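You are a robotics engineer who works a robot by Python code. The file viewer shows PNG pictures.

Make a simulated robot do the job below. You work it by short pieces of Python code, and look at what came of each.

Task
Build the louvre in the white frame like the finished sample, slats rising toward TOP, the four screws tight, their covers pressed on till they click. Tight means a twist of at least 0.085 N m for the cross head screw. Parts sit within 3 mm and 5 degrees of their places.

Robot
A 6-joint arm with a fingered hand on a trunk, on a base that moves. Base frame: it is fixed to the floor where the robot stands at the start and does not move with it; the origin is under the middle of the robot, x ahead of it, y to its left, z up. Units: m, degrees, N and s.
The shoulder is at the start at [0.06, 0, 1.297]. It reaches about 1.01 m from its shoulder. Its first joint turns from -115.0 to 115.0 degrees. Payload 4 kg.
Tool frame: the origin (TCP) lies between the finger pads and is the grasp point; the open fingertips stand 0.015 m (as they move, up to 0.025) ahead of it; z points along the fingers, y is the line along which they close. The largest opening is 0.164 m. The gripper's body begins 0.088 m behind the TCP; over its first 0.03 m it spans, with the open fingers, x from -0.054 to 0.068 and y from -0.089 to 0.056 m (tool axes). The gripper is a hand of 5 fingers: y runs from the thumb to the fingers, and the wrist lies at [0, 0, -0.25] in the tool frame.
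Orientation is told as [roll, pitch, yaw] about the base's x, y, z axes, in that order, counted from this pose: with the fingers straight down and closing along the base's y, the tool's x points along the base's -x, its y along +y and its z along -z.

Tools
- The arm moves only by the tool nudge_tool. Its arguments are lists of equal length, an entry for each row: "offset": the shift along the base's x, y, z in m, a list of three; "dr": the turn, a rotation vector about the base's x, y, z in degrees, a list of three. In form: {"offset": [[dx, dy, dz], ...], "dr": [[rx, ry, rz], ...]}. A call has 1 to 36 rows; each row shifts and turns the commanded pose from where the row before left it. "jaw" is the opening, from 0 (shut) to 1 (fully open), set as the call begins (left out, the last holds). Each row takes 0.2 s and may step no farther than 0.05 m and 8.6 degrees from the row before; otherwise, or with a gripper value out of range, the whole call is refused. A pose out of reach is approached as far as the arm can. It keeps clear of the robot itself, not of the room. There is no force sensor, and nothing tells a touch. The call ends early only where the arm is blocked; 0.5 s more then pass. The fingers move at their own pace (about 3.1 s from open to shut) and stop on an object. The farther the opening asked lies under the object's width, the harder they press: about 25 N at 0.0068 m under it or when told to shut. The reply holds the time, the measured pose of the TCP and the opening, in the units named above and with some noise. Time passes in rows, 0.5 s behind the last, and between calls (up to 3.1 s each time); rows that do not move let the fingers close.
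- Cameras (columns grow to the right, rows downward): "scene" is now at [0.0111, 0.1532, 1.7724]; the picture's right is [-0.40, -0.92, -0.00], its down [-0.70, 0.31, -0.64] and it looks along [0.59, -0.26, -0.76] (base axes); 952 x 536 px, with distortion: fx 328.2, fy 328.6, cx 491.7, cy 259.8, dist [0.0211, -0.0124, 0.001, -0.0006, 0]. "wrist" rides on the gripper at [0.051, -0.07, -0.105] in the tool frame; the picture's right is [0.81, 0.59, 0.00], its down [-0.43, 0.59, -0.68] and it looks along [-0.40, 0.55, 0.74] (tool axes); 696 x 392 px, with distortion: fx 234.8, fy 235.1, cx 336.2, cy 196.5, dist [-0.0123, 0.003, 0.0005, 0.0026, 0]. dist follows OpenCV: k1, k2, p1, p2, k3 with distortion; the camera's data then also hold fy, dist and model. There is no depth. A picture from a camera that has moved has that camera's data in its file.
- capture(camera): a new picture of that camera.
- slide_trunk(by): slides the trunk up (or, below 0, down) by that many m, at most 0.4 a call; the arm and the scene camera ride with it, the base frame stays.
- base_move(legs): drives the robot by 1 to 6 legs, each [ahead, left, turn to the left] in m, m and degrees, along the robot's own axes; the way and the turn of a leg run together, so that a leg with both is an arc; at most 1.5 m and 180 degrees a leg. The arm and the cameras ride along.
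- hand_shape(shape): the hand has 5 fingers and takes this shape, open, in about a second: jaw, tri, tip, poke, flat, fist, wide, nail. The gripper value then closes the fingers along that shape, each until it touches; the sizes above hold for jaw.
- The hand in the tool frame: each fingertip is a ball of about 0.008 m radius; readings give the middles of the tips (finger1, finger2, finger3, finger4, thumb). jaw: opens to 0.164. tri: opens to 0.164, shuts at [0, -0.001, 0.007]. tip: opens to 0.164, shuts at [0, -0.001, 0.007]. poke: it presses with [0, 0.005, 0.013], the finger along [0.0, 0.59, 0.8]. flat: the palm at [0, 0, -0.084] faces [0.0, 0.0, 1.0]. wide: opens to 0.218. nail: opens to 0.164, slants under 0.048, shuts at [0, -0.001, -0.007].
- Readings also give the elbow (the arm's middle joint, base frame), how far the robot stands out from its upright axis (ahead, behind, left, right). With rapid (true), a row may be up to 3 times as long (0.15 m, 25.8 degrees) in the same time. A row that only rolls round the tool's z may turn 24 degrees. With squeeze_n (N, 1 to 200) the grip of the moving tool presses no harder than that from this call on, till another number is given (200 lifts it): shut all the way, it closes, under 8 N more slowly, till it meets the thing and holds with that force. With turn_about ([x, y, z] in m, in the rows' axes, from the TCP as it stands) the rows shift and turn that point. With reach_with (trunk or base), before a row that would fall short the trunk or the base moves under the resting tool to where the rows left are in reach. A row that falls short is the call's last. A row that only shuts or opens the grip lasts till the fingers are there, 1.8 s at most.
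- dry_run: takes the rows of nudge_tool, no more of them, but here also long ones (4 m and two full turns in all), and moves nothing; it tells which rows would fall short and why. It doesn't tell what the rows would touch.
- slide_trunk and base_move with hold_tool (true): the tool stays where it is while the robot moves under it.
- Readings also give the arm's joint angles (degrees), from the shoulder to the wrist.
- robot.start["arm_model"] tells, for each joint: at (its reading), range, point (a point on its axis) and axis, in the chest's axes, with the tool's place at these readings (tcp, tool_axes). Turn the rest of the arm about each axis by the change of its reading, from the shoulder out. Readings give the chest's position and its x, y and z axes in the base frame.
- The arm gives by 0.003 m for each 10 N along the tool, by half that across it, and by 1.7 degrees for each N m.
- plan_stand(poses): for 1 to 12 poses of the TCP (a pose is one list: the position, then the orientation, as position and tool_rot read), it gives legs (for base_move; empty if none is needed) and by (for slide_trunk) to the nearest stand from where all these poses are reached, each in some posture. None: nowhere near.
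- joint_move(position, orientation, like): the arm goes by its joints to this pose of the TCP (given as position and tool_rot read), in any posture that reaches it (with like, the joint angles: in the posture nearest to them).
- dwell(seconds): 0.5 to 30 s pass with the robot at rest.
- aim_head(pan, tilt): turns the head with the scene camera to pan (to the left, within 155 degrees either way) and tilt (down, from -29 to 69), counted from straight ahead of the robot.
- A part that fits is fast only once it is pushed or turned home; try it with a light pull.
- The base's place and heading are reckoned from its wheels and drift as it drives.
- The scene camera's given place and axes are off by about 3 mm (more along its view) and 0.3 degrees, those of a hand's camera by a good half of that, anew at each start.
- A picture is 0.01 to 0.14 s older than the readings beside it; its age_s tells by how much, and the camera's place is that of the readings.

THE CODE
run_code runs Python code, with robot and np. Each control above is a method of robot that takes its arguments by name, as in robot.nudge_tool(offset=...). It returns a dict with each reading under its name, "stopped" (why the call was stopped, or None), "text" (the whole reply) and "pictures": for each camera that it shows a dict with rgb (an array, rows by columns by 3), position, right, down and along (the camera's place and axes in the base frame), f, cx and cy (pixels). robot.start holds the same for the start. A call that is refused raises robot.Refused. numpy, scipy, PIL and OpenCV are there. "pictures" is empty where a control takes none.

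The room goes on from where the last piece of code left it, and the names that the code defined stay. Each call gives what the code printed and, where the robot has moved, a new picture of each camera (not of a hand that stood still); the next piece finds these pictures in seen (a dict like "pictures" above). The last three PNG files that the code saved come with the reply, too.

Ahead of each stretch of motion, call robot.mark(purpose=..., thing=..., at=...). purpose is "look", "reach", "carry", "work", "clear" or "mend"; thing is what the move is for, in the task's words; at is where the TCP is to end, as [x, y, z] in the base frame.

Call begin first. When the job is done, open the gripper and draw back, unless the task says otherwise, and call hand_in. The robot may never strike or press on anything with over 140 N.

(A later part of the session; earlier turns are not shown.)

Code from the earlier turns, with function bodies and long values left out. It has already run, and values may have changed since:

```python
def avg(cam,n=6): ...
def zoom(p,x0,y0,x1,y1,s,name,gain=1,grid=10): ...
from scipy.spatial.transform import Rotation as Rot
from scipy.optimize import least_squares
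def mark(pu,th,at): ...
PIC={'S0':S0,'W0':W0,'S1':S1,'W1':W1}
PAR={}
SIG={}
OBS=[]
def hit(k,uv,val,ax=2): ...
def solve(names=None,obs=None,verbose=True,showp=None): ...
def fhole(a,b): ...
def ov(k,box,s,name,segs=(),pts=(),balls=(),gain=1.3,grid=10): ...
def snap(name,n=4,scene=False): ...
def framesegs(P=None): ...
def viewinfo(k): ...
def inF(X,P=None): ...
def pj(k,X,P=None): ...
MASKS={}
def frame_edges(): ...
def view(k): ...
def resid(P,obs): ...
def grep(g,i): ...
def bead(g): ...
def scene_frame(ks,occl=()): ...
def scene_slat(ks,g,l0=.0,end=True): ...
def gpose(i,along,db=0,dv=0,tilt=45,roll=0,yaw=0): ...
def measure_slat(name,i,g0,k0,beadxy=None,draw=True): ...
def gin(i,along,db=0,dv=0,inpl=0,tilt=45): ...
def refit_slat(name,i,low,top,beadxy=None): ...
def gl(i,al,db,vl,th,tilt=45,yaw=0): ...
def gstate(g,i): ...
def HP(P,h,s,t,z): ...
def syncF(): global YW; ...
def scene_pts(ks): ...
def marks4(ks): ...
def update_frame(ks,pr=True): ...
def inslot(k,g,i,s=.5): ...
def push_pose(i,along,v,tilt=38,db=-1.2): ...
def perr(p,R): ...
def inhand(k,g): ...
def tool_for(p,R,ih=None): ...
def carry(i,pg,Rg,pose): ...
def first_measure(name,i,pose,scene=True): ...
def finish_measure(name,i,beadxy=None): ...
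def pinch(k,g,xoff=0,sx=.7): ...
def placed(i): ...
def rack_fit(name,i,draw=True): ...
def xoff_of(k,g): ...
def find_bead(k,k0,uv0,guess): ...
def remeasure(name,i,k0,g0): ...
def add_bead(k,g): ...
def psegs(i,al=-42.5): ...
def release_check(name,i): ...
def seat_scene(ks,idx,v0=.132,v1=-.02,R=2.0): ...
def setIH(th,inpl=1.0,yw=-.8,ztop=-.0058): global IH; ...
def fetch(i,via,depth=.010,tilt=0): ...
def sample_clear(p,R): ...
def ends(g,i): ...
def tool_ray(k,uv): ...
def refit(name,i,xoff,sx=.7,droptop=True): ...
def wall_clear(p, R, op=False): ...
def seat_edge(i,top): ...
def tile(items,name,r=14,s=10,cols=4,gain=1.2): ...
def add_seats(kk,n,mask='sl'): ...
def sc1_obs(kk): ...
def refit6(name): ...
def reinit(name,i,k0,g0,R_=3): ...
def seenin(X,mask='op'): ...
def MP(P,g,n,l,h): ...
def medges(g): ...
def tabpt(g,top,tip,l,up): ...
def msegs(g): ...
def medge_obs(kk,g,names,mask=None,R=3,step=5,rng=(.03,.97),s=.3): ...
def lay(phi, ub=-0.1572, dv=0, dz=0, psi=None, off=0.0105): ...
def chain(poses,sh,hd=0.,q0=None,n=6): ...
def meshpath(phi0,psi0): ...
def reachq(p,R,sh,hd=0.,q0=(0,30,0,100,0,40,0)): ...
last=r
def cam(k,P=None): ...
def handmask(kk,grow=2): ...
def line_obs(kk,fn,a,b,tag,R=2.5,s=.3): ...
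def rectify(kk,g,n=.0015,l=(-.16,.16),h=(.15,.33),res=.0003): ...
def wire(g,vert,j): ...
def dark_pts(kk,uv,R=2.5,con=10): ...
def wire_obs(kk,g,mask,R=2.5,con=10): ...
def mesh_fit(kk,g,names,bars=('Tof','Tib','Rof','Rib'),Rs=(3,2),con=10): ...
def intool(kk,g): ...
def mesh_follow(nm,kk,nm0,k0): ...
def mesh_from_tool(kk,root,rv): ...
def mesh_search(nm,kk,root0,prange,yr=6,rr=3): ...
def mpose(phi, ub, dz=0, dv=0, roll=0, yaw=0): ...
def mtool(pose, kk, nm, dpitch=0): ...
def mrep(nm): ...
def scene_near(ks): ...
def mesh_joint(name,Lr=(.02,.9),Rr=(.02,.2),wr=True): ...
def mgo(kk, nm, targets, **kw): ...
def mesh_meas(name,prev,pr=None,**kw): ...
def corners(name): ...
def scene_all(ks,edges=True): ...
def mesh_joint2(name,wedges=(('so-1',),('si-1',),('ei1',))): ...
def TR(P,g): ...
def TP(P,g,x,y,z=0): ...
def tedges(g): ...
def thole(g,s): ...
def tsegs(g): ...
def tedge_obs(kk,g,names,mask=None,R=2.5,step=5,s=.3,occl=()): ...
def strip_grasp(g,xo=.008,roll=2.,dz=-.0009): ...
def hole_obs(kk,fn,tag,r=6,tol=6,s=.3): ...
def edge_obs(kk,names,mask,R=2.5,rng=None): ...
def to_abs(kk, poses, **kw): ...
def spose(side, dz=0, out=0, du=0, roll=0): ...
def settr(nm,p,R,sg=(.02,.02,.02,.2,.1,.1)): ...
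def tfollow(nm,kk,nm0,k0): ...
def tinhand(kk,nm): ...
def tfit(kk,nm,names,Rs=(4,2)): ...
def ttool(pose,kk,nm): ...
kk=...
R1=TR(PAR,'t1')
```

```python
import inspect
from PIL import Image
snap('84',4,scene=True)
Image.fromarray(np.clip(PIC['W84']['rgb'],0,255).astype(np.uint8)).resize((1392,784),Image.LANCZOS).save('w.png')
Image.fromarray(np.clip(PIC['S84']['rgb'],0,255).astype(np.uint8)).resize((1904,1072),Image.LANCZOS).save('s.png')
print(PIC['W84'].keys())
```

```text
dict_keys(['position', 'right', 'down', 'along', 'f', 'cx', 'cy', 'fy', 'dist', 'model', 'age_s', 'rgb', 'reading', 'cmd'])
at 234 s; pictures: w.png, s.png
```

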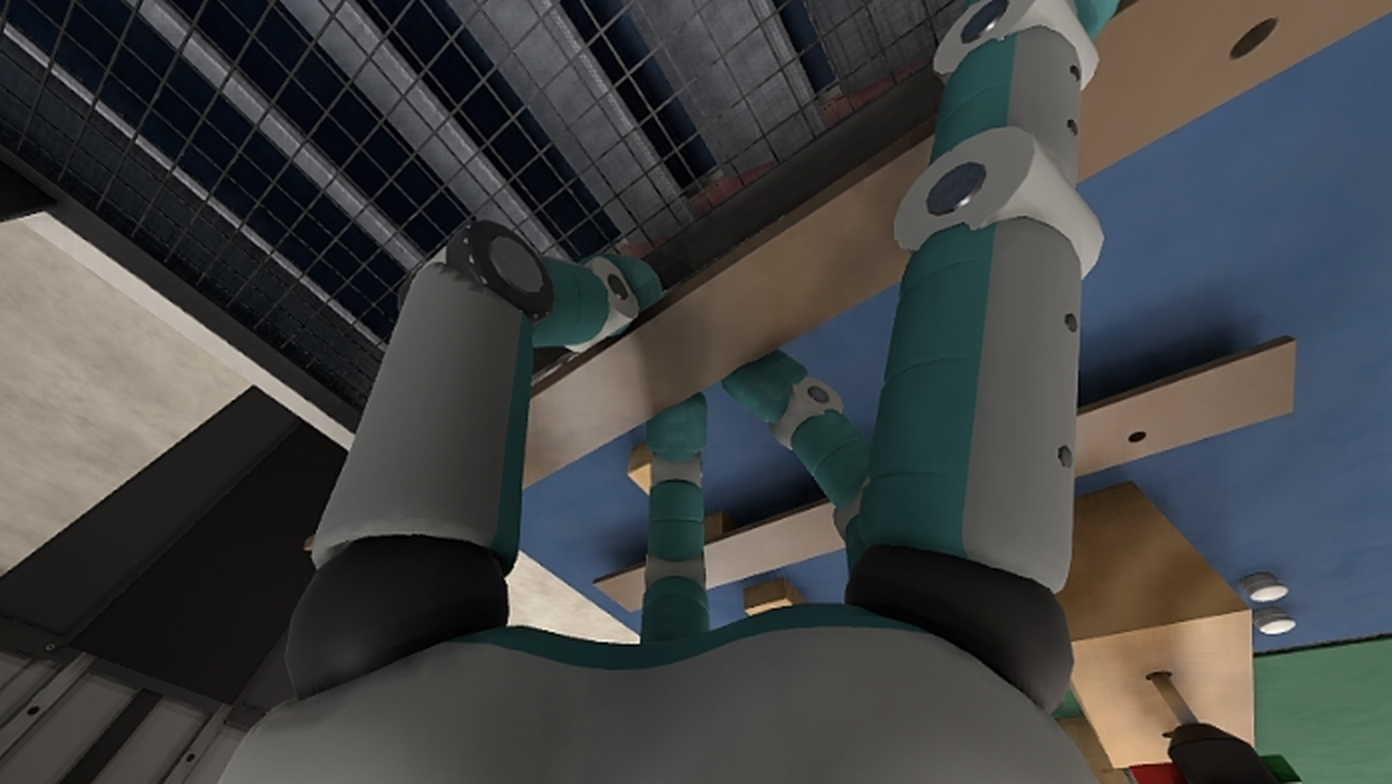

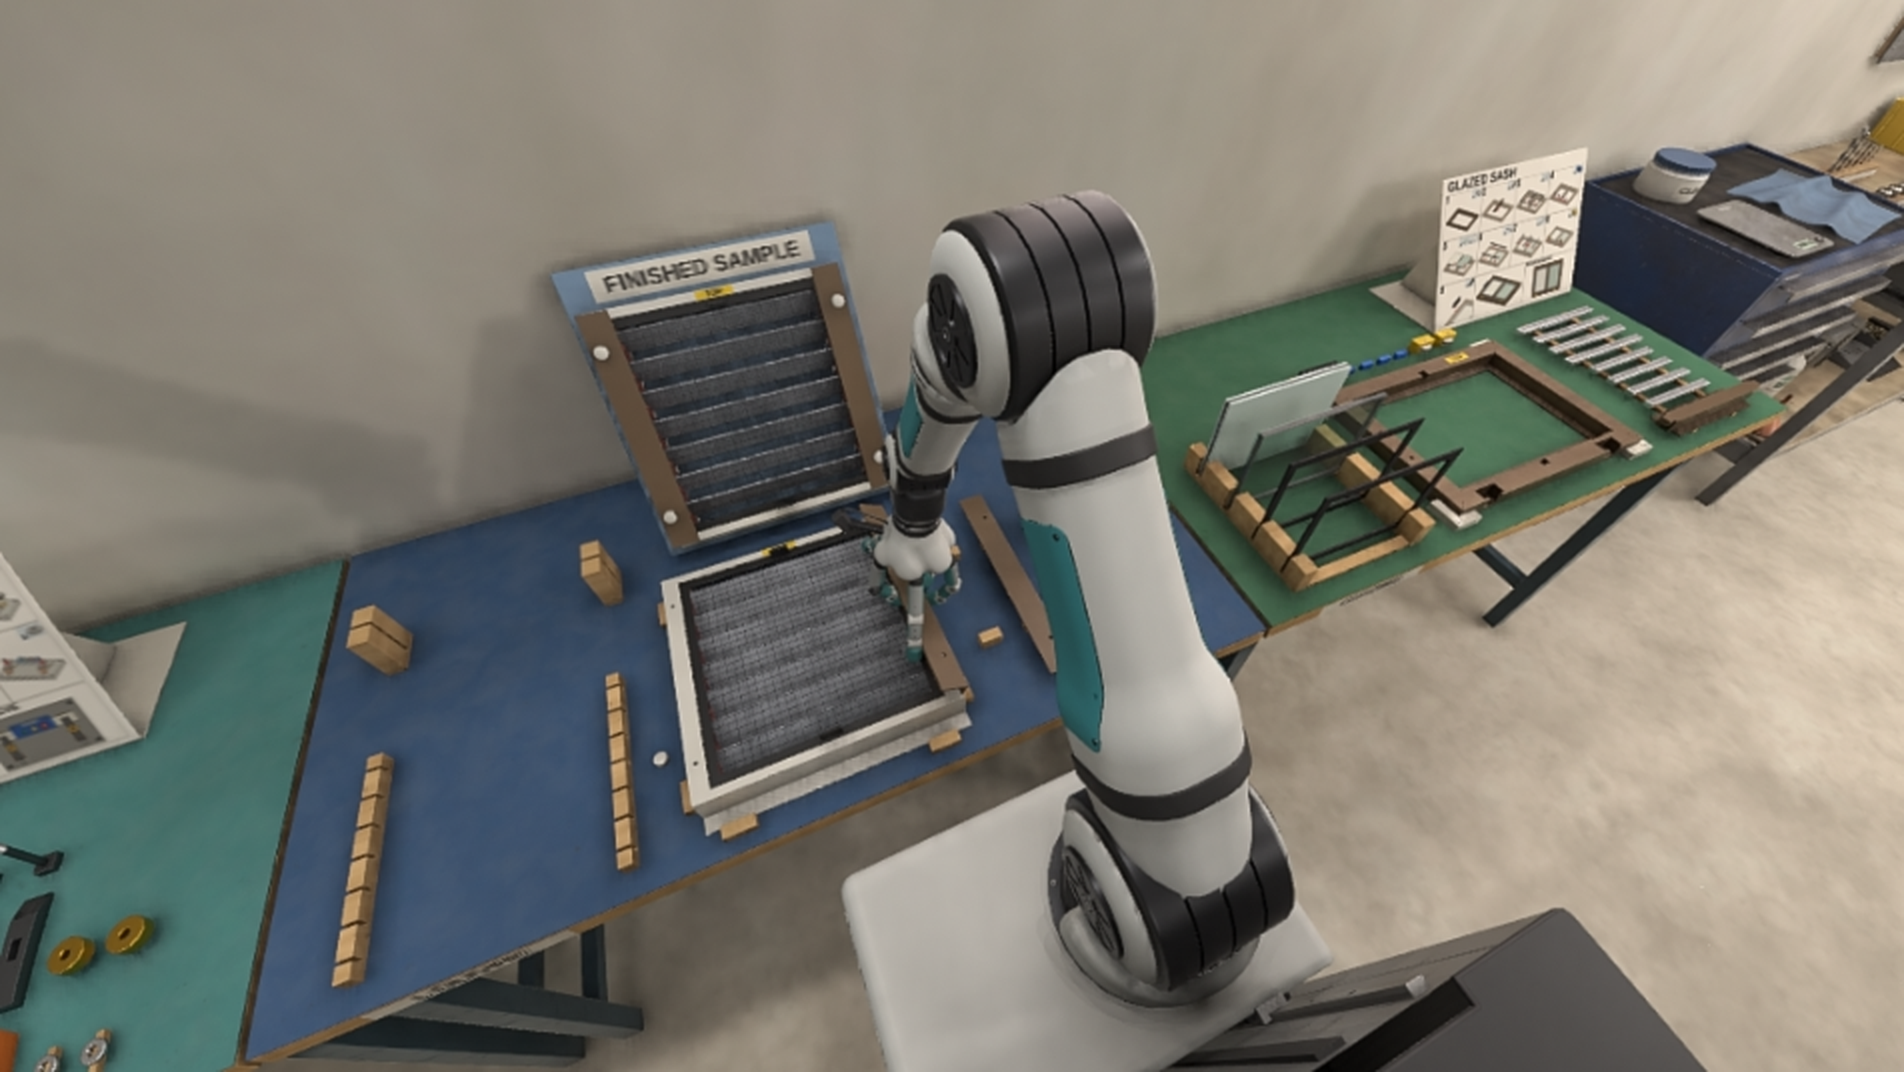

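```python
print([k for k in PIC if int(''.join(c for c in k if c.isdigit()) or 0)>=78])
for k in ['W81','W82']:
    if k in PIC: Image.fromarray(np.clip(PIC[k]['rgb'],0,255).astype(np.uint8)).resize((1392,784),Image.LANCZOS).save(k+'.png')
```

```text
['W78', 'S78', 'W79', 'S79', 'W80', 'S80', 'W81', 'W82', 'S82', 'W83', 'S83', 'S83b', 'W84', 'S84']
at 234 s; pictures: W81.png, W82.png
```

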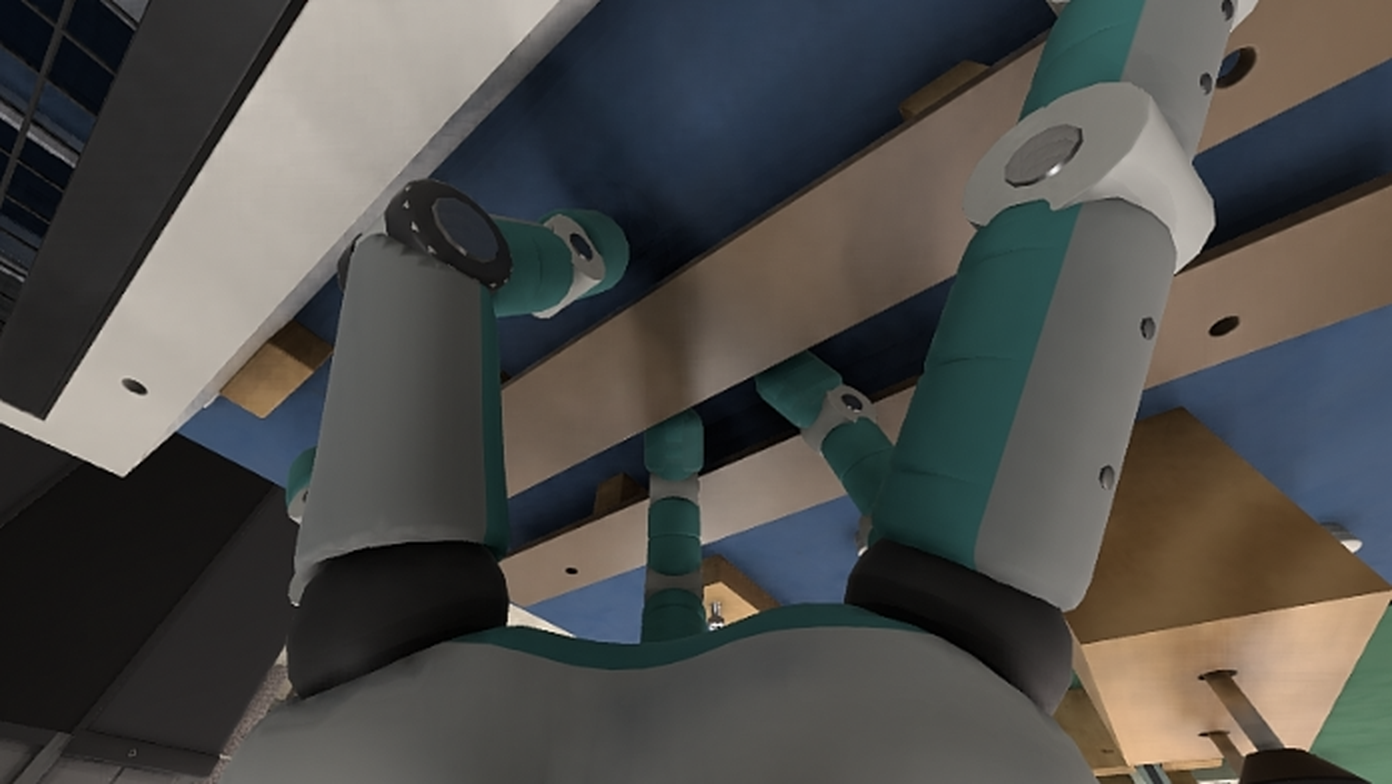

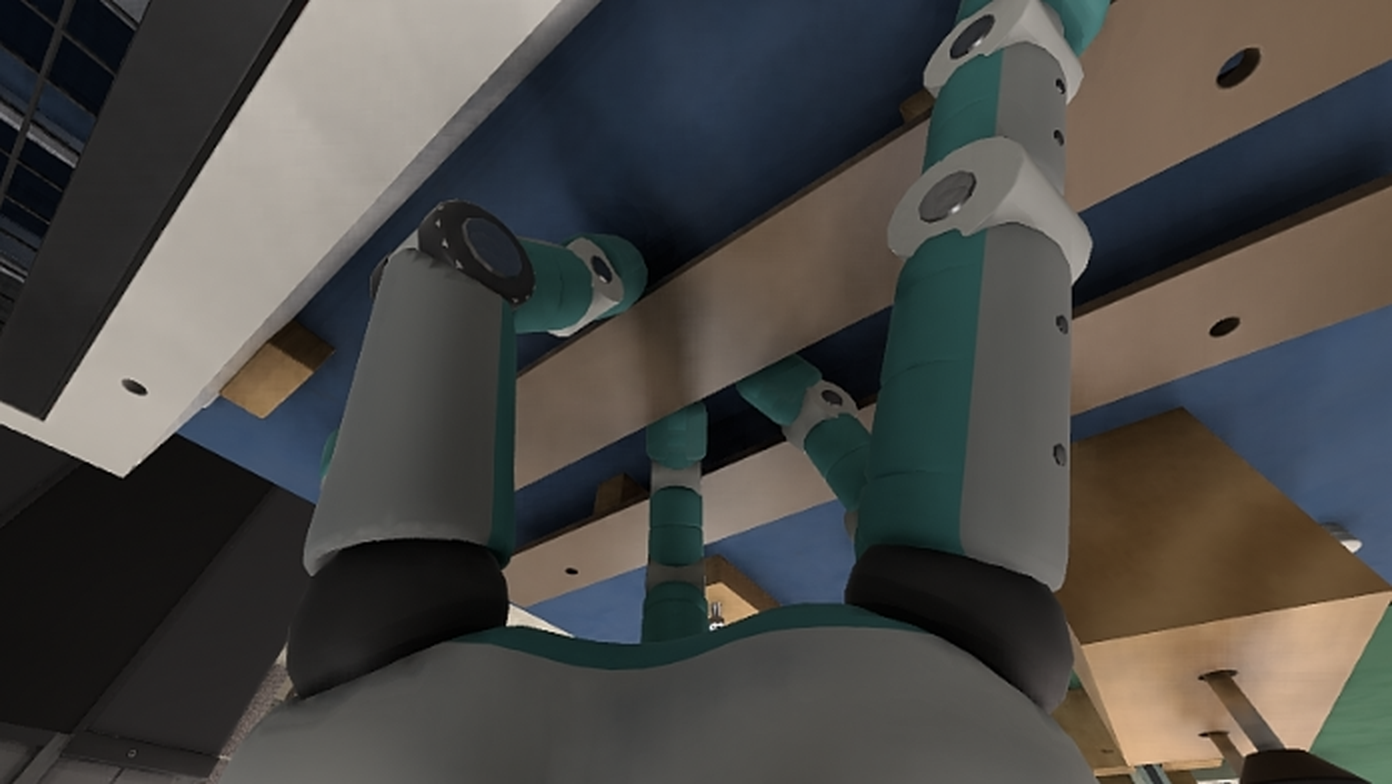

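```python
for k,nm in [('W81','t1'),('W82','t1'),('W83','t83')]:
    r=PIC[k]['reading'];p,R=viewinfo(k)
    print(k,r['clock'],r['gripper_width'],r['fingertips'])
    for f in r['fingertips']:
        X=p+R@np.array(f);print('   tip in strip coords',np.round(TR(PAR,nm).T@(X-PAR[nm][:3])*1e3,1))
print([k for k in PAR if k.startswith('t')])
print(robot.start.keys())
print(robot.start['text'][:3000])
```

```text
W81 229.5 0.0558 [[0.1131, -0.0371, -0.0109], [0.0205, 0.029, 0.0066], [-0.0208, 0.0278, 0.0062], [-0.1128, -0.0373, -0.011], [0.0005, -0.0352, 0.0055]]
   tip in strip coords [106.   40.   13.7]
   tip in strip coords [ 13.4 -25.6  -5.6]
   tip in strip coords [-27.9 -24.5  -4.9]
   tip in strip coords [-119.9   39.8   15.2]
   tip in strip coords [-6.7 38.5 -2.1]
W82 230.8 0.044 [[0.0979, -0.0314, 0.0024], [0.0168, 0.0235, 0.0048], [-0.0157, 0.0225, 0.006], [-0.1034, -0.0333, -0.0031], [-0.0005, -0.0274, 0.005]]
   tip in strip coords [90.7 34.8  0.4]
   tip in strip coords [  9.6 -20.1  -3.6]
   tip in strip coords [-22.9 -19.1  -4.6]
   tip in strip coords [-110.6   36.2    7. ]
   tip in strip coords [-7.7 30.8 -1.9]
W83 233.5 0.0349 [[0.0984, -0.0345, 0.0003], [0.013, 0.0198, 0.0048], [-0.0128, 0.0199, 0.0061], [-0.0907, -0.0305, 0.0034], [0.0002, -0.0205, 0.0049]]
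   tip in strip coords [ 92.1  29.3 -14.3]
   tip in strip coords [  6.1 -22.6  -1.5]
   tip in strip coords [-19.7 -23.1  -3.4]
   tip in strip coords [-96.9  25.3 -21. ]
   tip in strip coords [ -6.2  15.  -16.3]
['tmp', 'td', 't1', 't2', 't82', 't83']
dict_keys(['stopped', 'text', 'clock', 'position', 'tool_rot', 'gripper_width', 'shape', 'fingertips', 'joint angles', 'elbow', 'trunk travel left (down, up)', 'robot x, y, heading', 'stands out', 'chest position', 'chest axes', 'head pan, tilt', 'pictures', 'arm_model'])
clock: 0.0
position: [0.223, -0.4689, 1.165]
tool_rot: [0.1, 0.0, 0.0]
gripper_width: 0.1639
shape: jaw
fingertips: [[0.0844, -0.0284, 0.0072], [0.0523, 0.0734, 0.0073], [-0.0529, 0.0737, 0.0069], [-0.0849, -0.0276, 0.0067], [0.0003, -0.0904, 0.0067]]
joint angles: [70.8, 17.8, 0.0, 108.1, 0.0, 54.2, -160.8]
elbow: [0.1095, -0.1395, 1.6193]
trunk travel left (down, up): [-0.825, 0.165]
robot x, y, heading: [-0.0028, -0.0018, -0.2]
stands out: [0.32, 0.308, 0.308, 0.567]
chest position: [0.0006, -0.0007, 1.297]
chest axes: [[1.0, 0.0, -0.0002], [0.0, 1.0, 0.0008], [0.0002, -0.0008, 1.0]]
head pan, tilt: [-23.6, 49.9]
at 234 s; pictures: none, as the robot has not moved
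```

```python
PAR['td'][4]=.0155
def tips_in(nm,kk):
    r=PIC[kk]['reading'];p,R=viewinfo(kk)
    return np.array([TR(PAR,nm).T@(p+R@np.array(f)-PAR[nm][:3]) for f in r['fingertips']])
TI=tips_in('t83','W83')
def showpose(pose,TI,side=-1):
    P,Q=pose
    for n,x in list(zip(['f1','f2','f3','f4','th'],TI))+[('lipbot',np.array([0,-.0114,-.0155])),('lipcorner',np.array([0,-.0114,-.0038])),('inner',np.array([0,.0241,-.0038]))]:
        print(n,np.round(np.array(inF(P+Q@x))*(1e3 if abs(inF(P+Q@x)[1])<1 else 1),1))
pose=spose(-1,dz=.0036,out=.0077,roll=35);showpose(pose,TI)
pre=spose(-1,dz=.0125,out=.0100,roll=35);tp=ttool(pre,'W83','t83');print(tp[0],Rot.from_matrix(tp[1]@viewinfo('W83')[1].T).as_rotvec(degrees=True))
showpose(pre,TI)
print(sample_clear(*tp))
```

```text
f1 [  92.1 -138.7   18.1]
f2 [   6.1 -188.6   -1.2]
f3 [ -19.7 -187.8   -3. ]
f4 [ -96.9 -138.1   10.3]
th [  -6.2 -149.2    8.3]
lipbot [   0.  -171.3   -6.2]
lipcorner [   0.  -178.     3.4]
inner [  -0.  -149.    23.7]
[-0.0188 -0.1715  0.9119] [ 7.3592 -1.5118 -1.274 ]
f1 [  92.1 -141.    27. ]
f2 [   6.1 -190.9    7.7]
f3 [ -19.7 -190.1    5.9]
f4 [ -96.9 -140.4   19.2]
th [  -6.2 -151.5   17.2]
lipbot [   0.  -173.6    2.7]
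lipcorner [   0.  -180.3   12.3]
inner [  -0.  -151.3   32.6]
[187. 204. 226. 249. 282.]
at 234 s; pictures: none, as the robot has not moved
```

```python
mark('carry','right strip',ttool(pose,'W83','t83')[0])
to_abs('W83',[tp],v=.008,w=3.)
snap('85',4,scene=True)
print(last['gripper_width'],last['fingertips'])
view('W85');tfollow('t85','W85','t83','W83')
ov('W85',(0,0,696,392),2,'w.png',segs=tsegs('t85')+framesegs(),pts=[thole('t85',1)(PAR)],grid=50)
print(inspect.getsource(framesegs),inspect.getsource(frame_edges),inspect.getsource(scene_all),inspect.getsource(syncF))
```

```text
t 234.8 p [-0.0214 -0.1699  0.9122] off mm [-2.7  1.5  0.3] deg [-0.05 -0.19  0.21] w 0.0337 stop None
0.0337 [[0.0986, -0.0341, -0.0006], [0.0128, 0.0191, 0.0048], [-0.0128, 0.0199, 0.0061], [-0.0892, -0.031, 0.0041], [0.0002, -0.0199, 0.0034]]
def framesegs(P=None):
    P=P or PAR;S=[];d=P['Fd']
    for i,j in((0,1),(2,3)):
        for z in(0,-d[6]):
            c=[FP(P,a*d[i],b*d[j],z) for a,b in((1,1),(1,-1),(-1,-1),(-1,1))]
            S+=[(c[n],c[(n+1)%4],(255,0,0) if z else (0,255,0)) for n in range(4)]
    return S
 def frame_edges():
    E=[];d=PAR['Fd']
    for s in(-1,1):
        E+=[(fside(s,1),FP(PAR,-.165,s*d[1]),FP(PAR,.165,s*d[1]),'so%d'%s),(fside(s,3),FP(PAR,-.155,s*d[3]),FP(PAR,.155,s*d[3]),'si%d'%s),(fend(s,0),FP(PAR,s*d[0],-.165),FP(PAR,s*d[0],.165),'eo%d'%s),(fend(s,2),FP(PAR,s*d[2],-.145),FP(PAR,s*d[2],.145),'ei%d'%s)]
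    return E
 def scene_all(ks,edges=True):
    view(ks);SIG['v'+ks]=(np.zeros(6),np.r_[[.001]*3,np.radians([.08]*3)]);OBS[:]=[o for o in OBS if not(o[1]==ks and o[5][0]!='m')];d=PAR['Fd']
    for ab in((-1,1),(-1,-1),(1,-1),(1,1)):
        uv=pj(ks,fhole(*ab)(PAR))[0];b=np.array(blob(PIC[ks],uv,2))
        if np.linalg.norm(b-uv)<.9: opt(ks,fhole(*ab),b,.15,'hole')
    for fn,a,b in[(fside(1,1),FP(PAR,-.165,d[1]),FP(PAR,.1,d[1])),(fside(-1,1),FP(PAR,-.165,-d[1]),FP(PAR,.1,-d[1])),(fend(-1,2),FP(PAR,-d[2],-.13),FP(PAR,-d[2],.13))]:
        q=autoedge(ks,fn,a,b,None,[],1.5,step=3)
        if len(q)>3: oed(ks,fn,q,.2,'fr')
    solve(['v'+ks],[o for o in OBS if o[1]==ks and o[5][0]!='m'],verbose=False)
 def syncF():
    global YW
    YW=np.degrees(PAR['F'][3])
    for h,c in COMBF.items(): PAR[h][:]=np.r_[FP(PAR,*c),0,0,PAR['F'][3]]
at 235 s; pictures: scene, wrist, w.png
```

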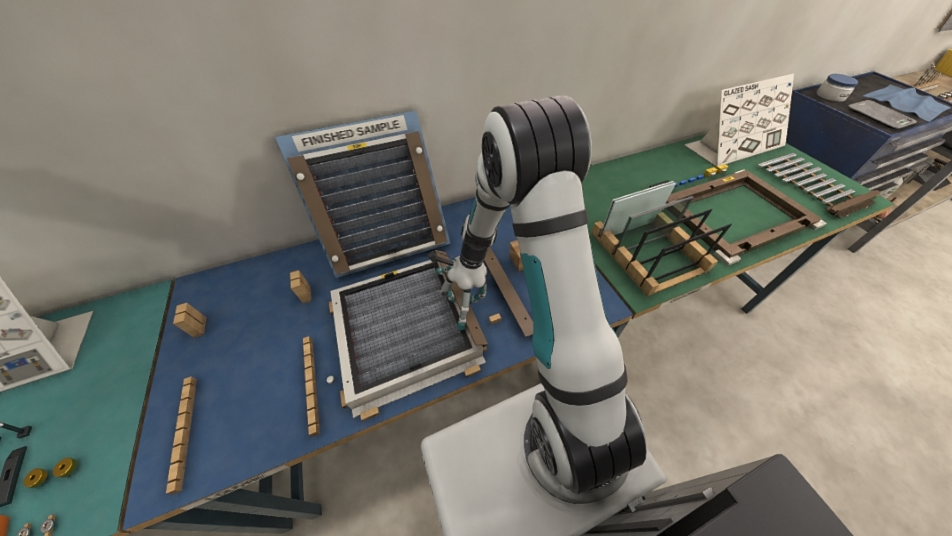

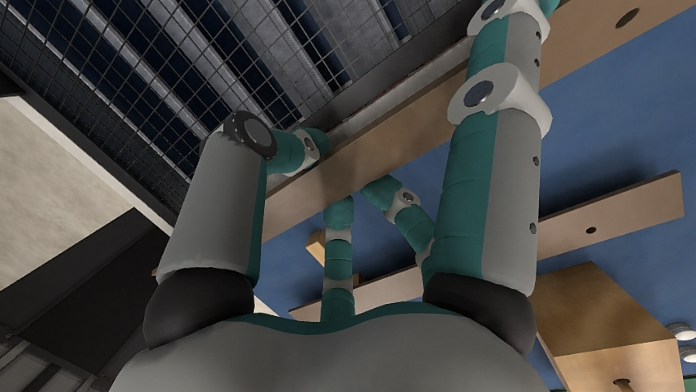

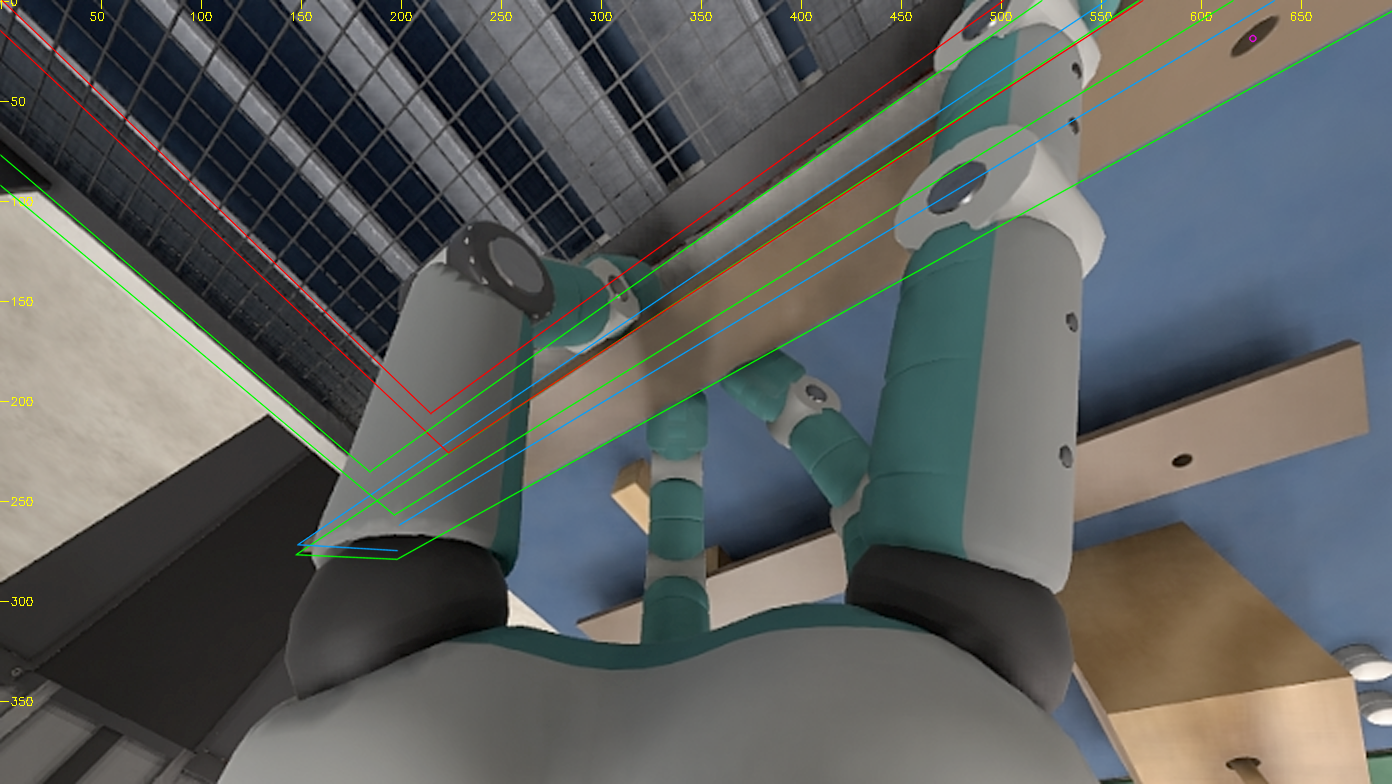

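```python
print([(o[0],o[5]) for o in OBS if o[1]=='W83'])
print([(o[0],o[5]) for o in OBS if o[1] in('S83','S83b')])
print(list(MASKS))
for R_ in(4,2):
    OBS[:]=[o for o in OBS if o[1]!='W85']
    edge_obs('W85',['eo-1','ei-1','si-1'],MASKS['st'],R=R_)
    hole_obs('W85',thole('t2',1),'s2f',7,8)
    tedge_obs('W85','t2',['out'],MASKS['st'],R=R_)
    solve(['vW85'],[o for o in OBS if o[1]=='W85'])
print(viewinfo('W85')[0],tp[0])
ov('W85',(0,0,696,392),2,'w.png',segs=tsegs('t2')+framesegs(),pts=[thole('t2',1)(PAR)],grid=50)
scene_all('S85')
tfollow('t85','W85','t83','W83')
ov('S85',(420,240,520,370),8,'s.png',segs=tsegs('t85')+framesegs()[:4],pts=[thole('t85',-1)(PAR),fhole(-1,-1)(PAR)])
zoom(PIC['S85'],450,310,510,370,14,'s2.png',1.4)
```

```text
[('e', '@eo-1'), ('p', '@t2'), ('e', 'tt2out'), ('e', 'tt2f'), ('p', 'th'), ('e', 'to'), ('e', 'to'), ('e', 'ti')]
[('p', 'hole'), ('p', 'hole'), ('e', 'fr'), ('e', 'fr'), ('e', 'fr'), ('p', 'th'), ('p', 'tc'), ('p', 'tc'), ('p', 'tc')]
['tri', 'triw', 'tri14', 'tri18', 'tri20', 'sl', 'sl22', 'op', 't21', 'mesh', 't33', 'st']
vW85 [ 1.1 -0.7 -0.8  0.   1.8  0.6] +- [0.4 0.3 0.3 1.7 1.6 0.9]

vW85 [ 1.  -0.7 -0.8 -0.1  2.   0.6] +- [0.4 0.3 0.3 1.7 1.6 0.9]

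[-0.0198 -0.17    0.9124] [-0.0188 -0.1715  0.9119]
at 235 s; pictures: w.png, s.png, s2.png
```

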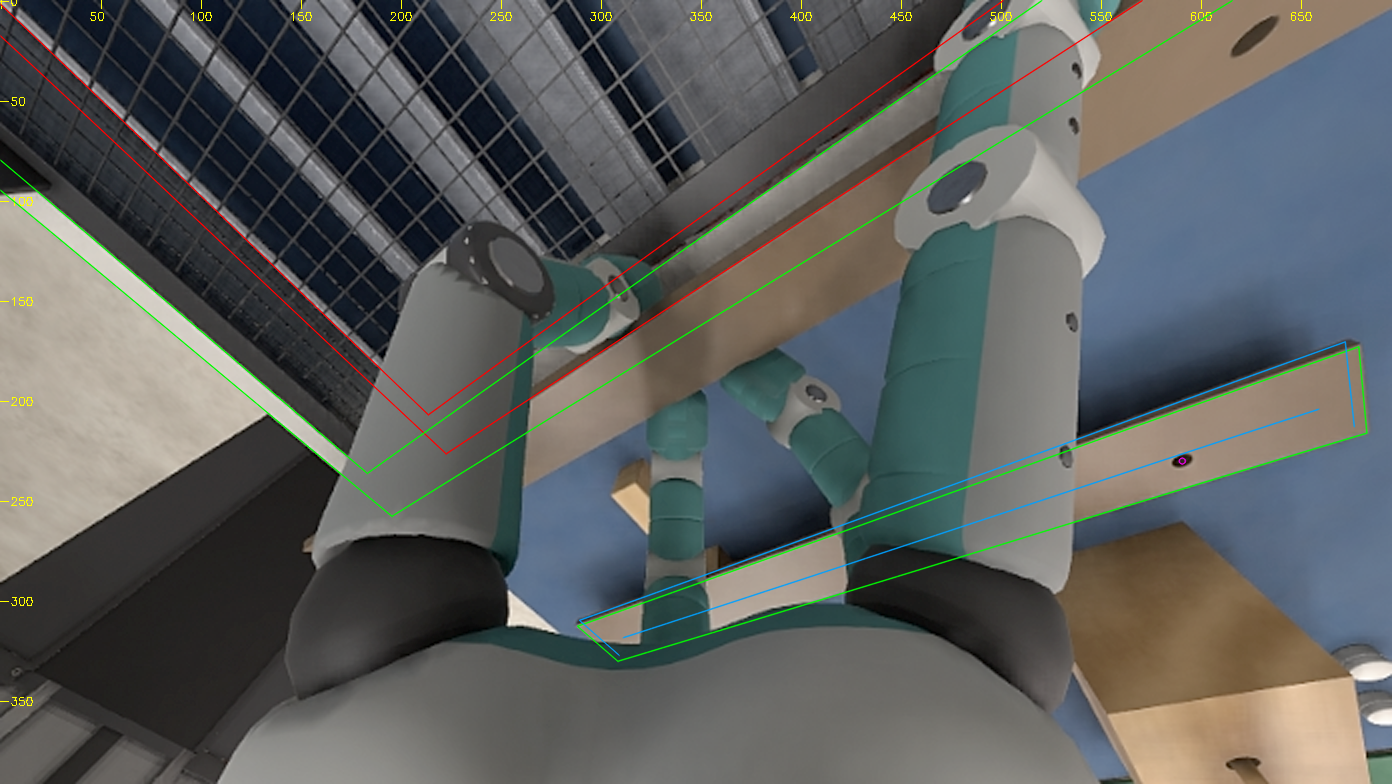

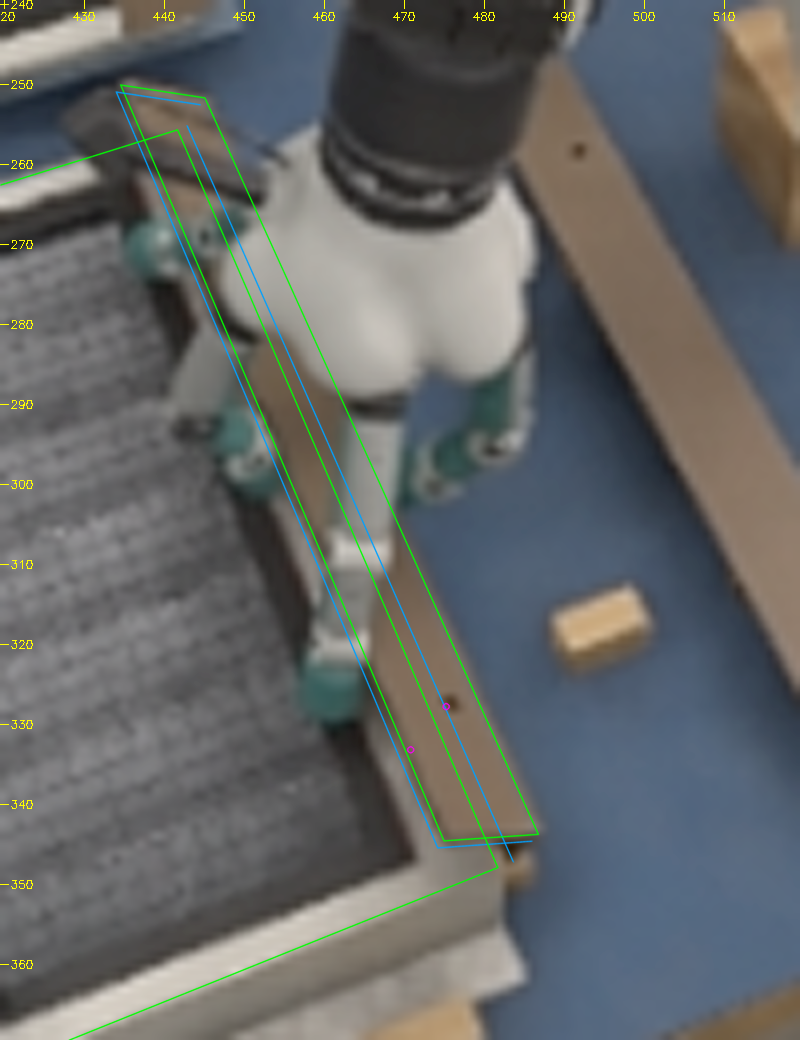

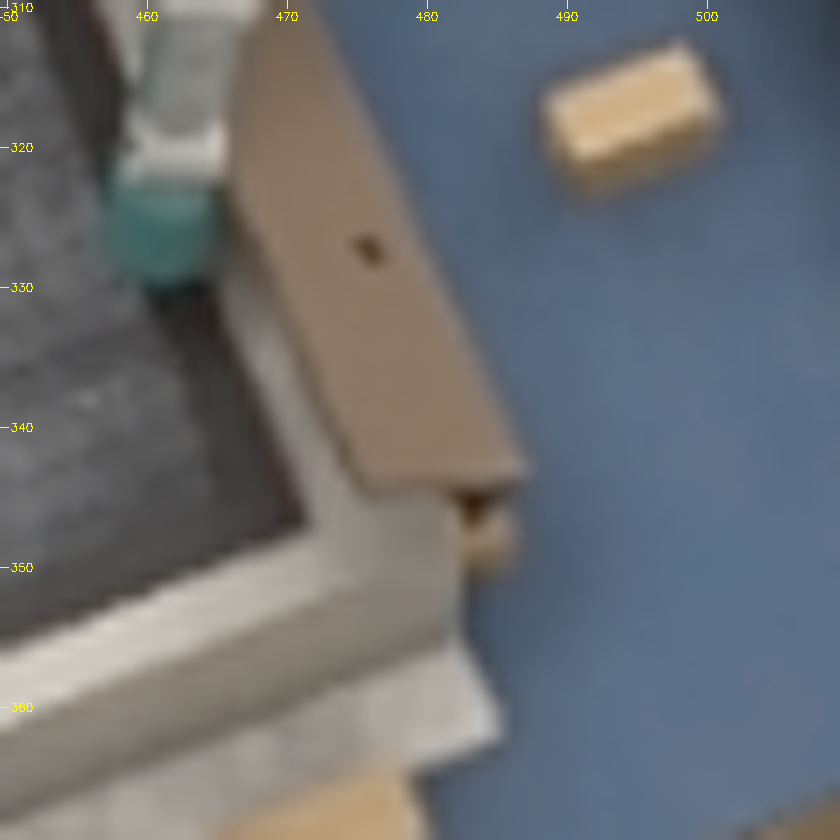

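```python
items=[]
for k in PIC:
    if k not in ('S83','S83b','S84','S85') and not k.startswith('W'): continue
    try:
        n=int(''.join(c for c in k if c.isdigit()))
    except: continue
    for g in(['t1','t2'] if n<82 else ['t2']+(['t83'] if k in('S83','S83b','S84') else [])):
        for s in(-1,1):
            X=TP(PAR,g,s*.1695,-.012,-.008)
            try:
                o,R=cam(k);q=(X-o)@R
            except Exception as e: continue
            if q[2]<.03: continue
            uv=pj(k,X)[0];H,W_=PIC[k]['rgb'].shape[:2]
            if not(5<uv[0]<W_-5 and 5<uv[1]<H-5) or abs(q[0])>1.6*q[2] or abs(q[1])>q[2]: continue
            d=TR(PAR,g).T@(o-X)
            if d[0]*s>0 or d[2]<.5*abs(d[1]): items.append((round(float(np.linalg.norm(d)),3),k,g,s,np.round(uv),np.round(d,2)))
items.sort(key=lambda a:a[0])
for i in items[:40]: print(i)
```

```text
(0.374, 'W29', 't1', -1, array([172., 192.]), array([0.07, 0.33, 0.15]))
(0.376, 'W28', 't1', -1, array([174., 188.]), array([0.07, 0.33, 0.16]))
(0.382, 'W27', 't1', -1, array([178., 177.]), array([0.07, 0.34, 0.16]))
(0.391, 'W41', 't1', -1, array([122., 166.]), array([0.17, 0.32, 0.16]))
(0.419, 'W58', 't2', 1, array([165., 330.]), array([-0.05,  0.38,  0.18]))
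(0.419, 'W59', 't2', 1, array([162., 339.]), array([-0.05,  0.38,  0.17]))
(0.42, 'W60', 't2', 1, array([163., 339.]), array([-0.05,  0.38,  0.17]))
(0.42, 'W78', 't2', 1, array([140., 287.]), array([-0.08,  0.38,  0.16]))
(0.421, 'W79', 't2', 1, array([140., 288.]), array([-0.08,  0.38,  0.16]))
(0.424, 'W65', 't2', 1, array([158., 290.]), array([-0.04,  0.38,  0.18]))
(0.424, 'W77', 't2', 1, array([144., 280.]), array([-0.08,  0.38,  0.17]))
(0.425, 'W64', 't2', 1, array([159., 291.]), array([-0.05,  0.38,  0.18]))
(0.425, 'W66', 't2', 1, array([160., 290.]), array([-0.05,  0.38,  0.18]))
(0.427, 'W52', 't2', 1, array([181., 349.]), array([-0.09,  0.38,  0.17]))
(0.427, 'W53', 't2', 1, array([178., 357.]), array([-0.1 ,  0.38,  0.16]))
(0.427, 'W63', 't2', 1, array([157., 280.]), array([-0.04,  0.38,  0.19]))
(0.428, 'W35', 't2', -1, array([ 97., 214.]), array([0.11, 0.38, 0.16]))
(0.428, 'W54', 't2', 1, array([179., 358.]), array([-0.1 ,  0.38,  0.16]))
(0.429, 'W36', 't2', -1, array([ 98., 215.]), array([0.11, 0.38, 0.16]))
(0.43, 'W62', 't2', 1, array([160., 270.]), array([-0.04,  0.38,  0.19]))
(0.431, 'W34', 't2', -1, array([100., 211.]), array([0.12, 0.38, 0.17]))
(0.431, 'W51', 't2', 1, array([186., 332.]), array([-0.07,  0.38,  0.19]))
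(0.432, 'W56', 't2', 1, array([179., 297.]), array([-0.05,  0.38,  0.19]))
(0.434, 'W25', 't2', -1, array([133., 224.]), array([0.08, 0.39, 0.16]))
(0.434, 'W50', 't2', 1, array([194., 327.]), array([-0.07,  0.38,  0.19]))
(0.437, 'W45', 't2', 1, array([207., 372.]), array([-0.11,  0.38,  0.19]))
(0.438, 'W29', 't2', -1, array([153., 206.]), array([0.07, 0.4 , 0.15]))
(0.44, 'W28', 't2', -1, array([155., 202.]), array([0.07, 0.4 , 0.16]))
(0.441, 'W44', 't2', 1, array([204., 358.]), array([-0.11,  0.38,  0.19]))
(0.442, 'W1', 't2', -1, array([363., 109.]), array([-0.06, -0.17,  0.41]))
(0.443, 'W23', 't2', -1, array([142., 222.]), array([0.13, 0.38, 0.19]))
(0.445, 'W24', 't2', -1, array([139., 215.]), array([0.1 , 0.39, 0.19]))
(0.447, 'W27', 't2', -1, array([160., 190.]), array([0.07, 0.41, 0.16]))
(0.449, 'W33', 't2', -1, array([121., 190.]), array([0.14, 0.38, 0.18]))
(0.45, 'W41', 't2', -1, array([101., 191.]), array([0.17, 0.39, 0.16]))
(0.45, 'W42', 't2', -1, array([102., 191.]), array([0.17, 0.39, 0.16]))
(0.452, 'W26', 't2', -1, array([165., 184.]), array([0.09, 0.41, 0.17]))
(0.452, 'W32', 't2', -1, array([125., 185.]), array([0.14, 0.39, 0.19]))
(0.458, 'W38', 't2', 1, array([221., 368.]), array([-0.16,  0.39,  0.18]))
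(0.459, 'W40', 't2', -1, array([114., 180.]), array([0.18, 0.38, 0.17]))
at 235 s; pictures: none, as the robot has not moved
```

```python
its=[('W29',(172,192)),('W27',(178,177)),('W41',(122,166)),('W78',(140,287)),('W1',(363,109)),('W35',(97,214)),('S83',tuple(pj('S83',TP(PAR,'t83',-.1695,-.0,-.008))[0])),('S84',tuple(pj('S83',TP(PAR,'t83',-.1695,-.0,-.008))[0]))]
if 'S83b' in PIC: its.append(('S83b',its[-1][1]))
its.append(('W85',(680,195)));its.append(('W80',tuple(pj('W80',TP(PAR,'t2',-.1695,-.0,-.008))[0])));its.append(('S80',tuple(pj('S80',TP(PAR,'t1',-.1695,-.0,-.008))[0])))
tile(its,'t.png',r=16,s=11,cols=4,gain=1.6)
```

```text
at 235 s; pictures: t.png
```

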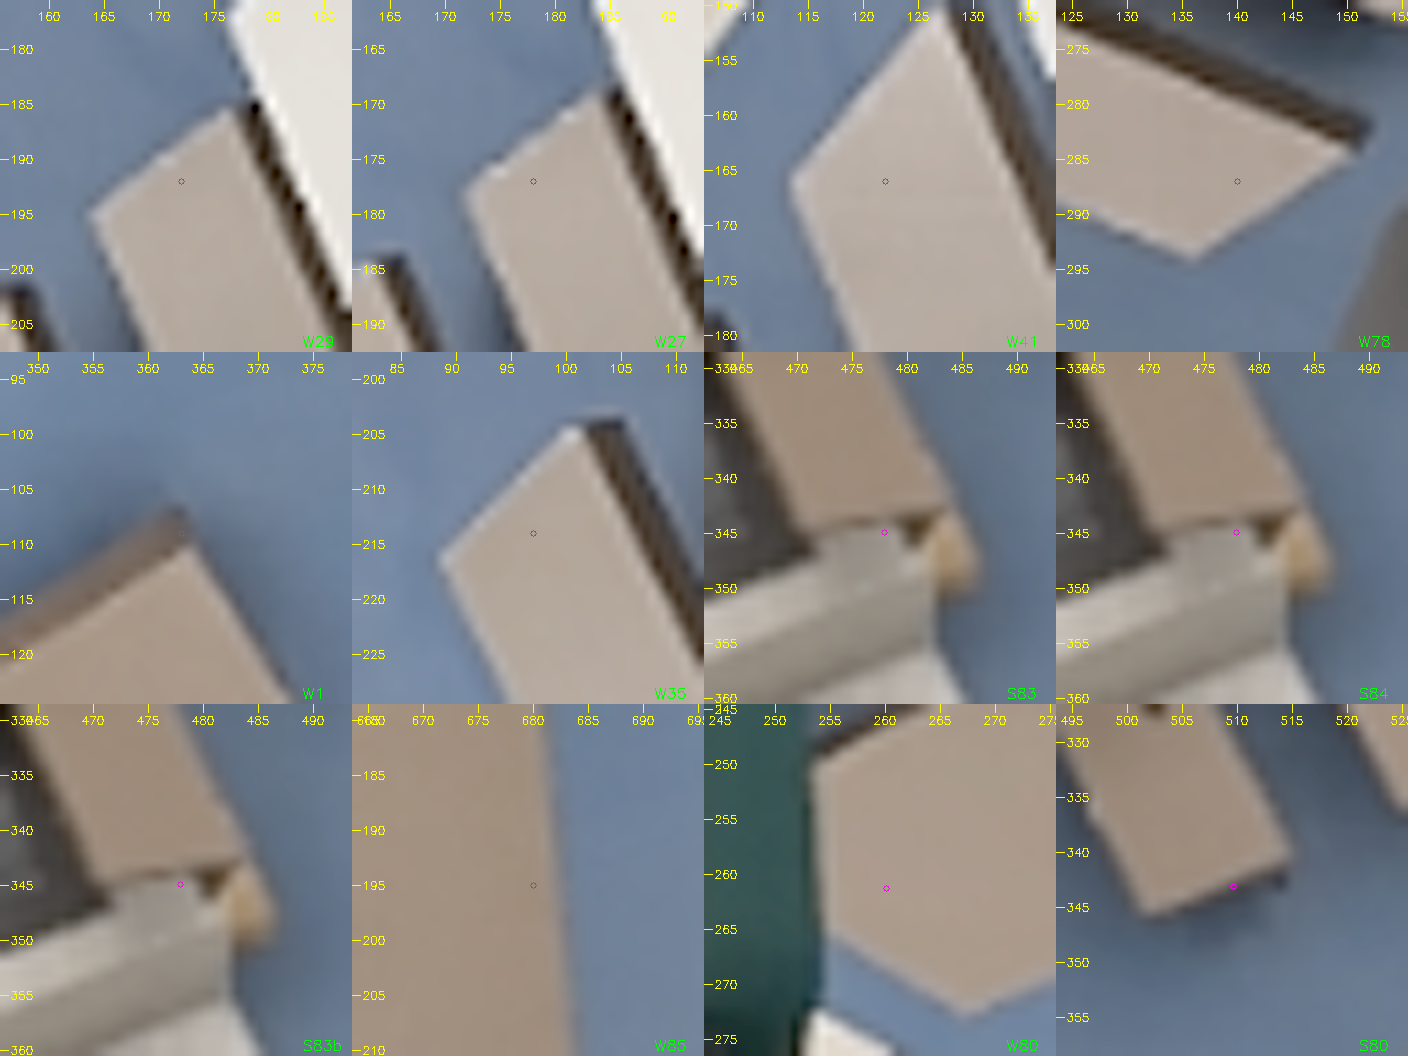

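```python
def tfit2(nm,kw,ks,side=-1,extra=True):
    for R_ in(3,2):
        OBS[:]=[o for o in OBS if not(o[1] in(kw,ks) and o[5].startswith('t'+nm))]
        tedge_obs(kw,nm,['out',('inl',(.3,.75))],MASKS['st'],R=R_);hole_obs(kw,thole(nm,1),'t'+nm+'h',14,12)
        if ks:
            hole_obs(ks,thole(nm,side),'t'+nm+'h',2,1.5,.15)
            tedge_obs(ks,nm,[('out',(.02,.35) if side<0 else (.65,.98))],None,R=1.5,step=3,s=.2)
        solve([nm],[o for o in OBS if o[1] in(kw,ks) and o[5].startswith('t'+nm)],verbose=(R_==2))
    print('frame',np.round(np.array(inF(PAR[nm][:3])),1),'deg',np.round(np.degrees(PAR[nm][3:]),2))
tfit2('t85','W85','S85')
TI=tips_in('t85','W85');print(np.round(TI*1e3,1));showpose((PAR['t85'][:3],TR(PAR,'t85')),TI)
ov('W85',(230,0,696,260),3,'w.png',segs=tsegs('t85'),pts=[thole('t85',1)(PAR)],grid=50)
```

```text
t85 [  -8.3 -173.   909.8  576.   -12.7    3.1] +- [ 1.   0.4  1.5 11.6  3.3  1.4]

frame [ 0.  -0.2  0. ] deg [33.   -0.72  0.18]
[[  87.7   35.3   -7.7]
 [   1.1  -15.7    2.6]
 [ -24.5  -16.6    1. ]
 [-100.    33.1  -15.4]
 [ -10.8   21.7   -9.1]]
f1 [  91.  -139.6   28.8]
f2 [   5.  -188.6    8.5]
f3 [ -20.6 -188.7    6.4]
f4 [ -96.6 -138.6   18.7]
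th [  -7.3 -150.9   19. ]
lipbot [   4.  -175.1   -4.3]
lipcorner [   3.9 -181.5    5.5]
inner [   3.4 -151.7   24.8]
at 235 s; pictures: w.png
```

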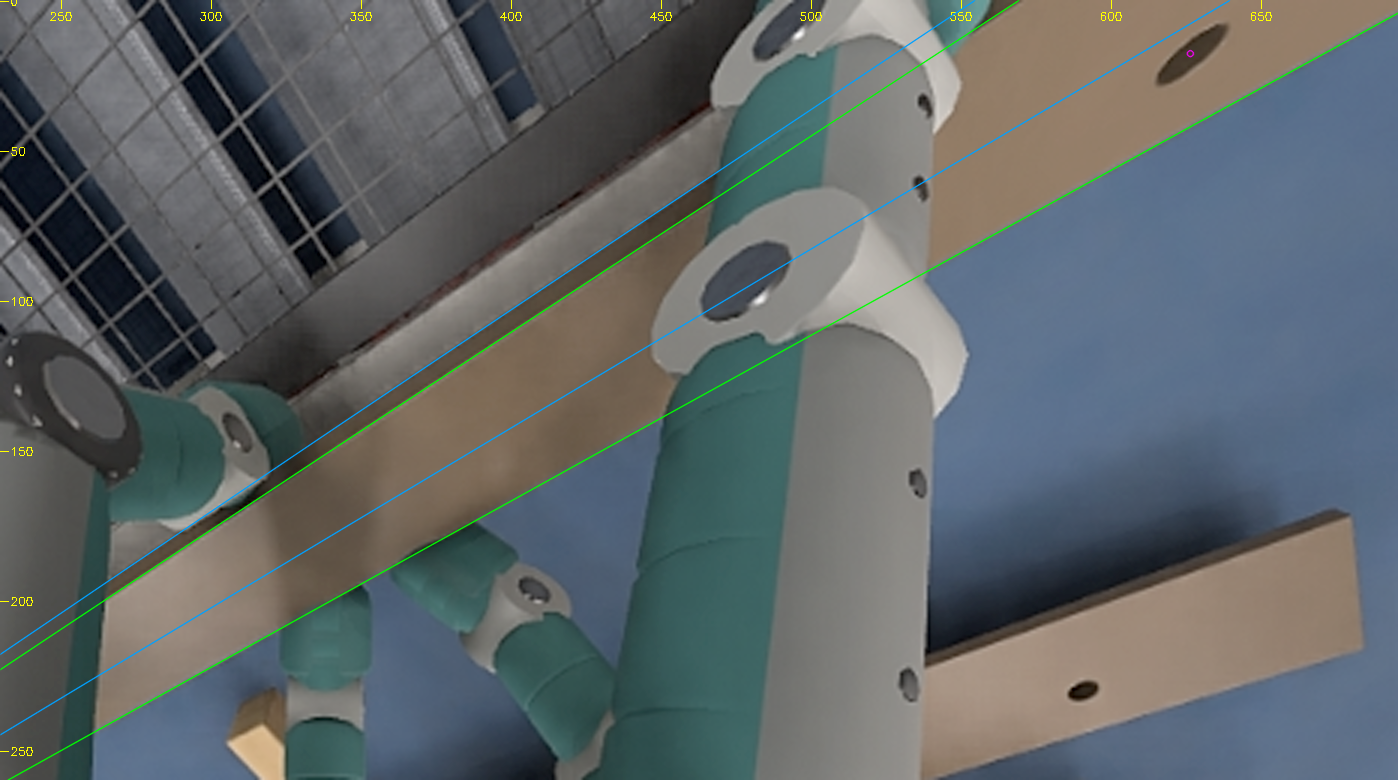

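```python
def solve_x(names,obs,extra):
    idx=np.cumsum([0]+[len(PAR[n]) for n in names]);x0=np.concatenate([PAR[n] for n in names])
    m=np.concatenate([SIG[n][0] for n in names]);sg=np.concatenate([SIG[n][1] for n in names])
    def mk(x):
        P=dict(PAR)
        for i,n in enumerate(names): P[n]=x[idx[i]:idx[i+1]]
        return P
    def f(x):
        P=mk(x*1e-3);rs=resid(P,obs);o=[]
        for r,ob in zip(rs,obs): o.append(r/(1+(r/1.)**2)**.25/ob[4])
        return np.concatenate(o+[(x*1e-3-m)/sg,np.atleast_1d(extra(P))])
    r=least_squares(f,x0*1e3,method='lm');PAR.update(mk(r.x*1e-3));sd=np.sqrt(np.diag(np.linalg.inv(r.jac.T@r.jac)))
    for i,n in enumerate(names): print(n,np.round(PAR[n]*1000,1),'+-',np.round(sd[idx[i]:idx[i+1]],1))
    print(' | '.join('%s %s %s'%(ob[1],ob[5],np.round(q,1) if ob[0]=='p' else '%.1f/%.1f'%(q.mean(),q.std())) for ob,q in zip(obs,resid(PAR,obs))),'extra',np.round(extra(PAR),1))
def tipsW(kk):
    p,R=viewinfo(kk);return np.array([p+R@np.array(f) for f in PIC[kk]['reading']['fingertips']])
def fcon(nm,kk,y0=-.0212,s=.0005):
    Xs=tipsW(kk)[1:3].mean(0)
    return lambda P:[((TR(P,nm).T@(Xs-P[nm][:3]))[1]-y0)/s]
ob=[o for o in OBS if o[1] in('W85','S85') and o[5].startswith('tt85')]
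solve_x(['t85'],ob,fcon('t85','W85'))
TI=tips_in('t85','W85');print(np.round(TI*1e3,1),np.degrees(PAR['t85'][3:]));showpose((PAR['t85'][:3],TR(PAR,'t85')),TI)
ov('S85',(420,240,520,370),8,'s.png',segs=tsegs('t85')+framesegs()[:4],pts=[thole('t85',-1)(PAR),fhole(-1,-1)(PAR)])
print(PAR['vS85'])
```

```text
t85 [ -11.7 -171.4  915.4  611.8   -7.6    4.9] +- [0.4 0.2 0.6 6.  3.2 1.3]
W85 tt85out -0.3/0.4 | W85 tt85inl -0.1/0.2 | W85 tt85h [-0.1 -0.3] | S85 tt85h [-0.2  0.2] | S85 tt85out 0.2/0.1 extra [1.2]
[[ 91.1  30.6 -12.2]
 [  4.4 -20.1  -0.6]
 [-21.1 -21.1  -2.2]
 [-96.6  27.8 -20.8]
 [ -7.4  16.9 -13.6]] [35.0553 -0.4365  0.279 ]
f1 [  91.  -139.6   28.8]
f2 [   5.  -188.6    8.5]
f3 [ -20.6 -188.7    6.4]
f4 [ -96.6 -138.6   18.7]
th [  -7.3 -150.9   19. ]
lipbot [   0.4 -172.9    1.2]
lipcorner [   0.4 -179.6   10.8]
inner [   0.  -150.6   31.2]
[ 0.0006 -0.0011 -0.0011  0.001   0.0001  0.0004]
at 235 s; pictures: s.png
```

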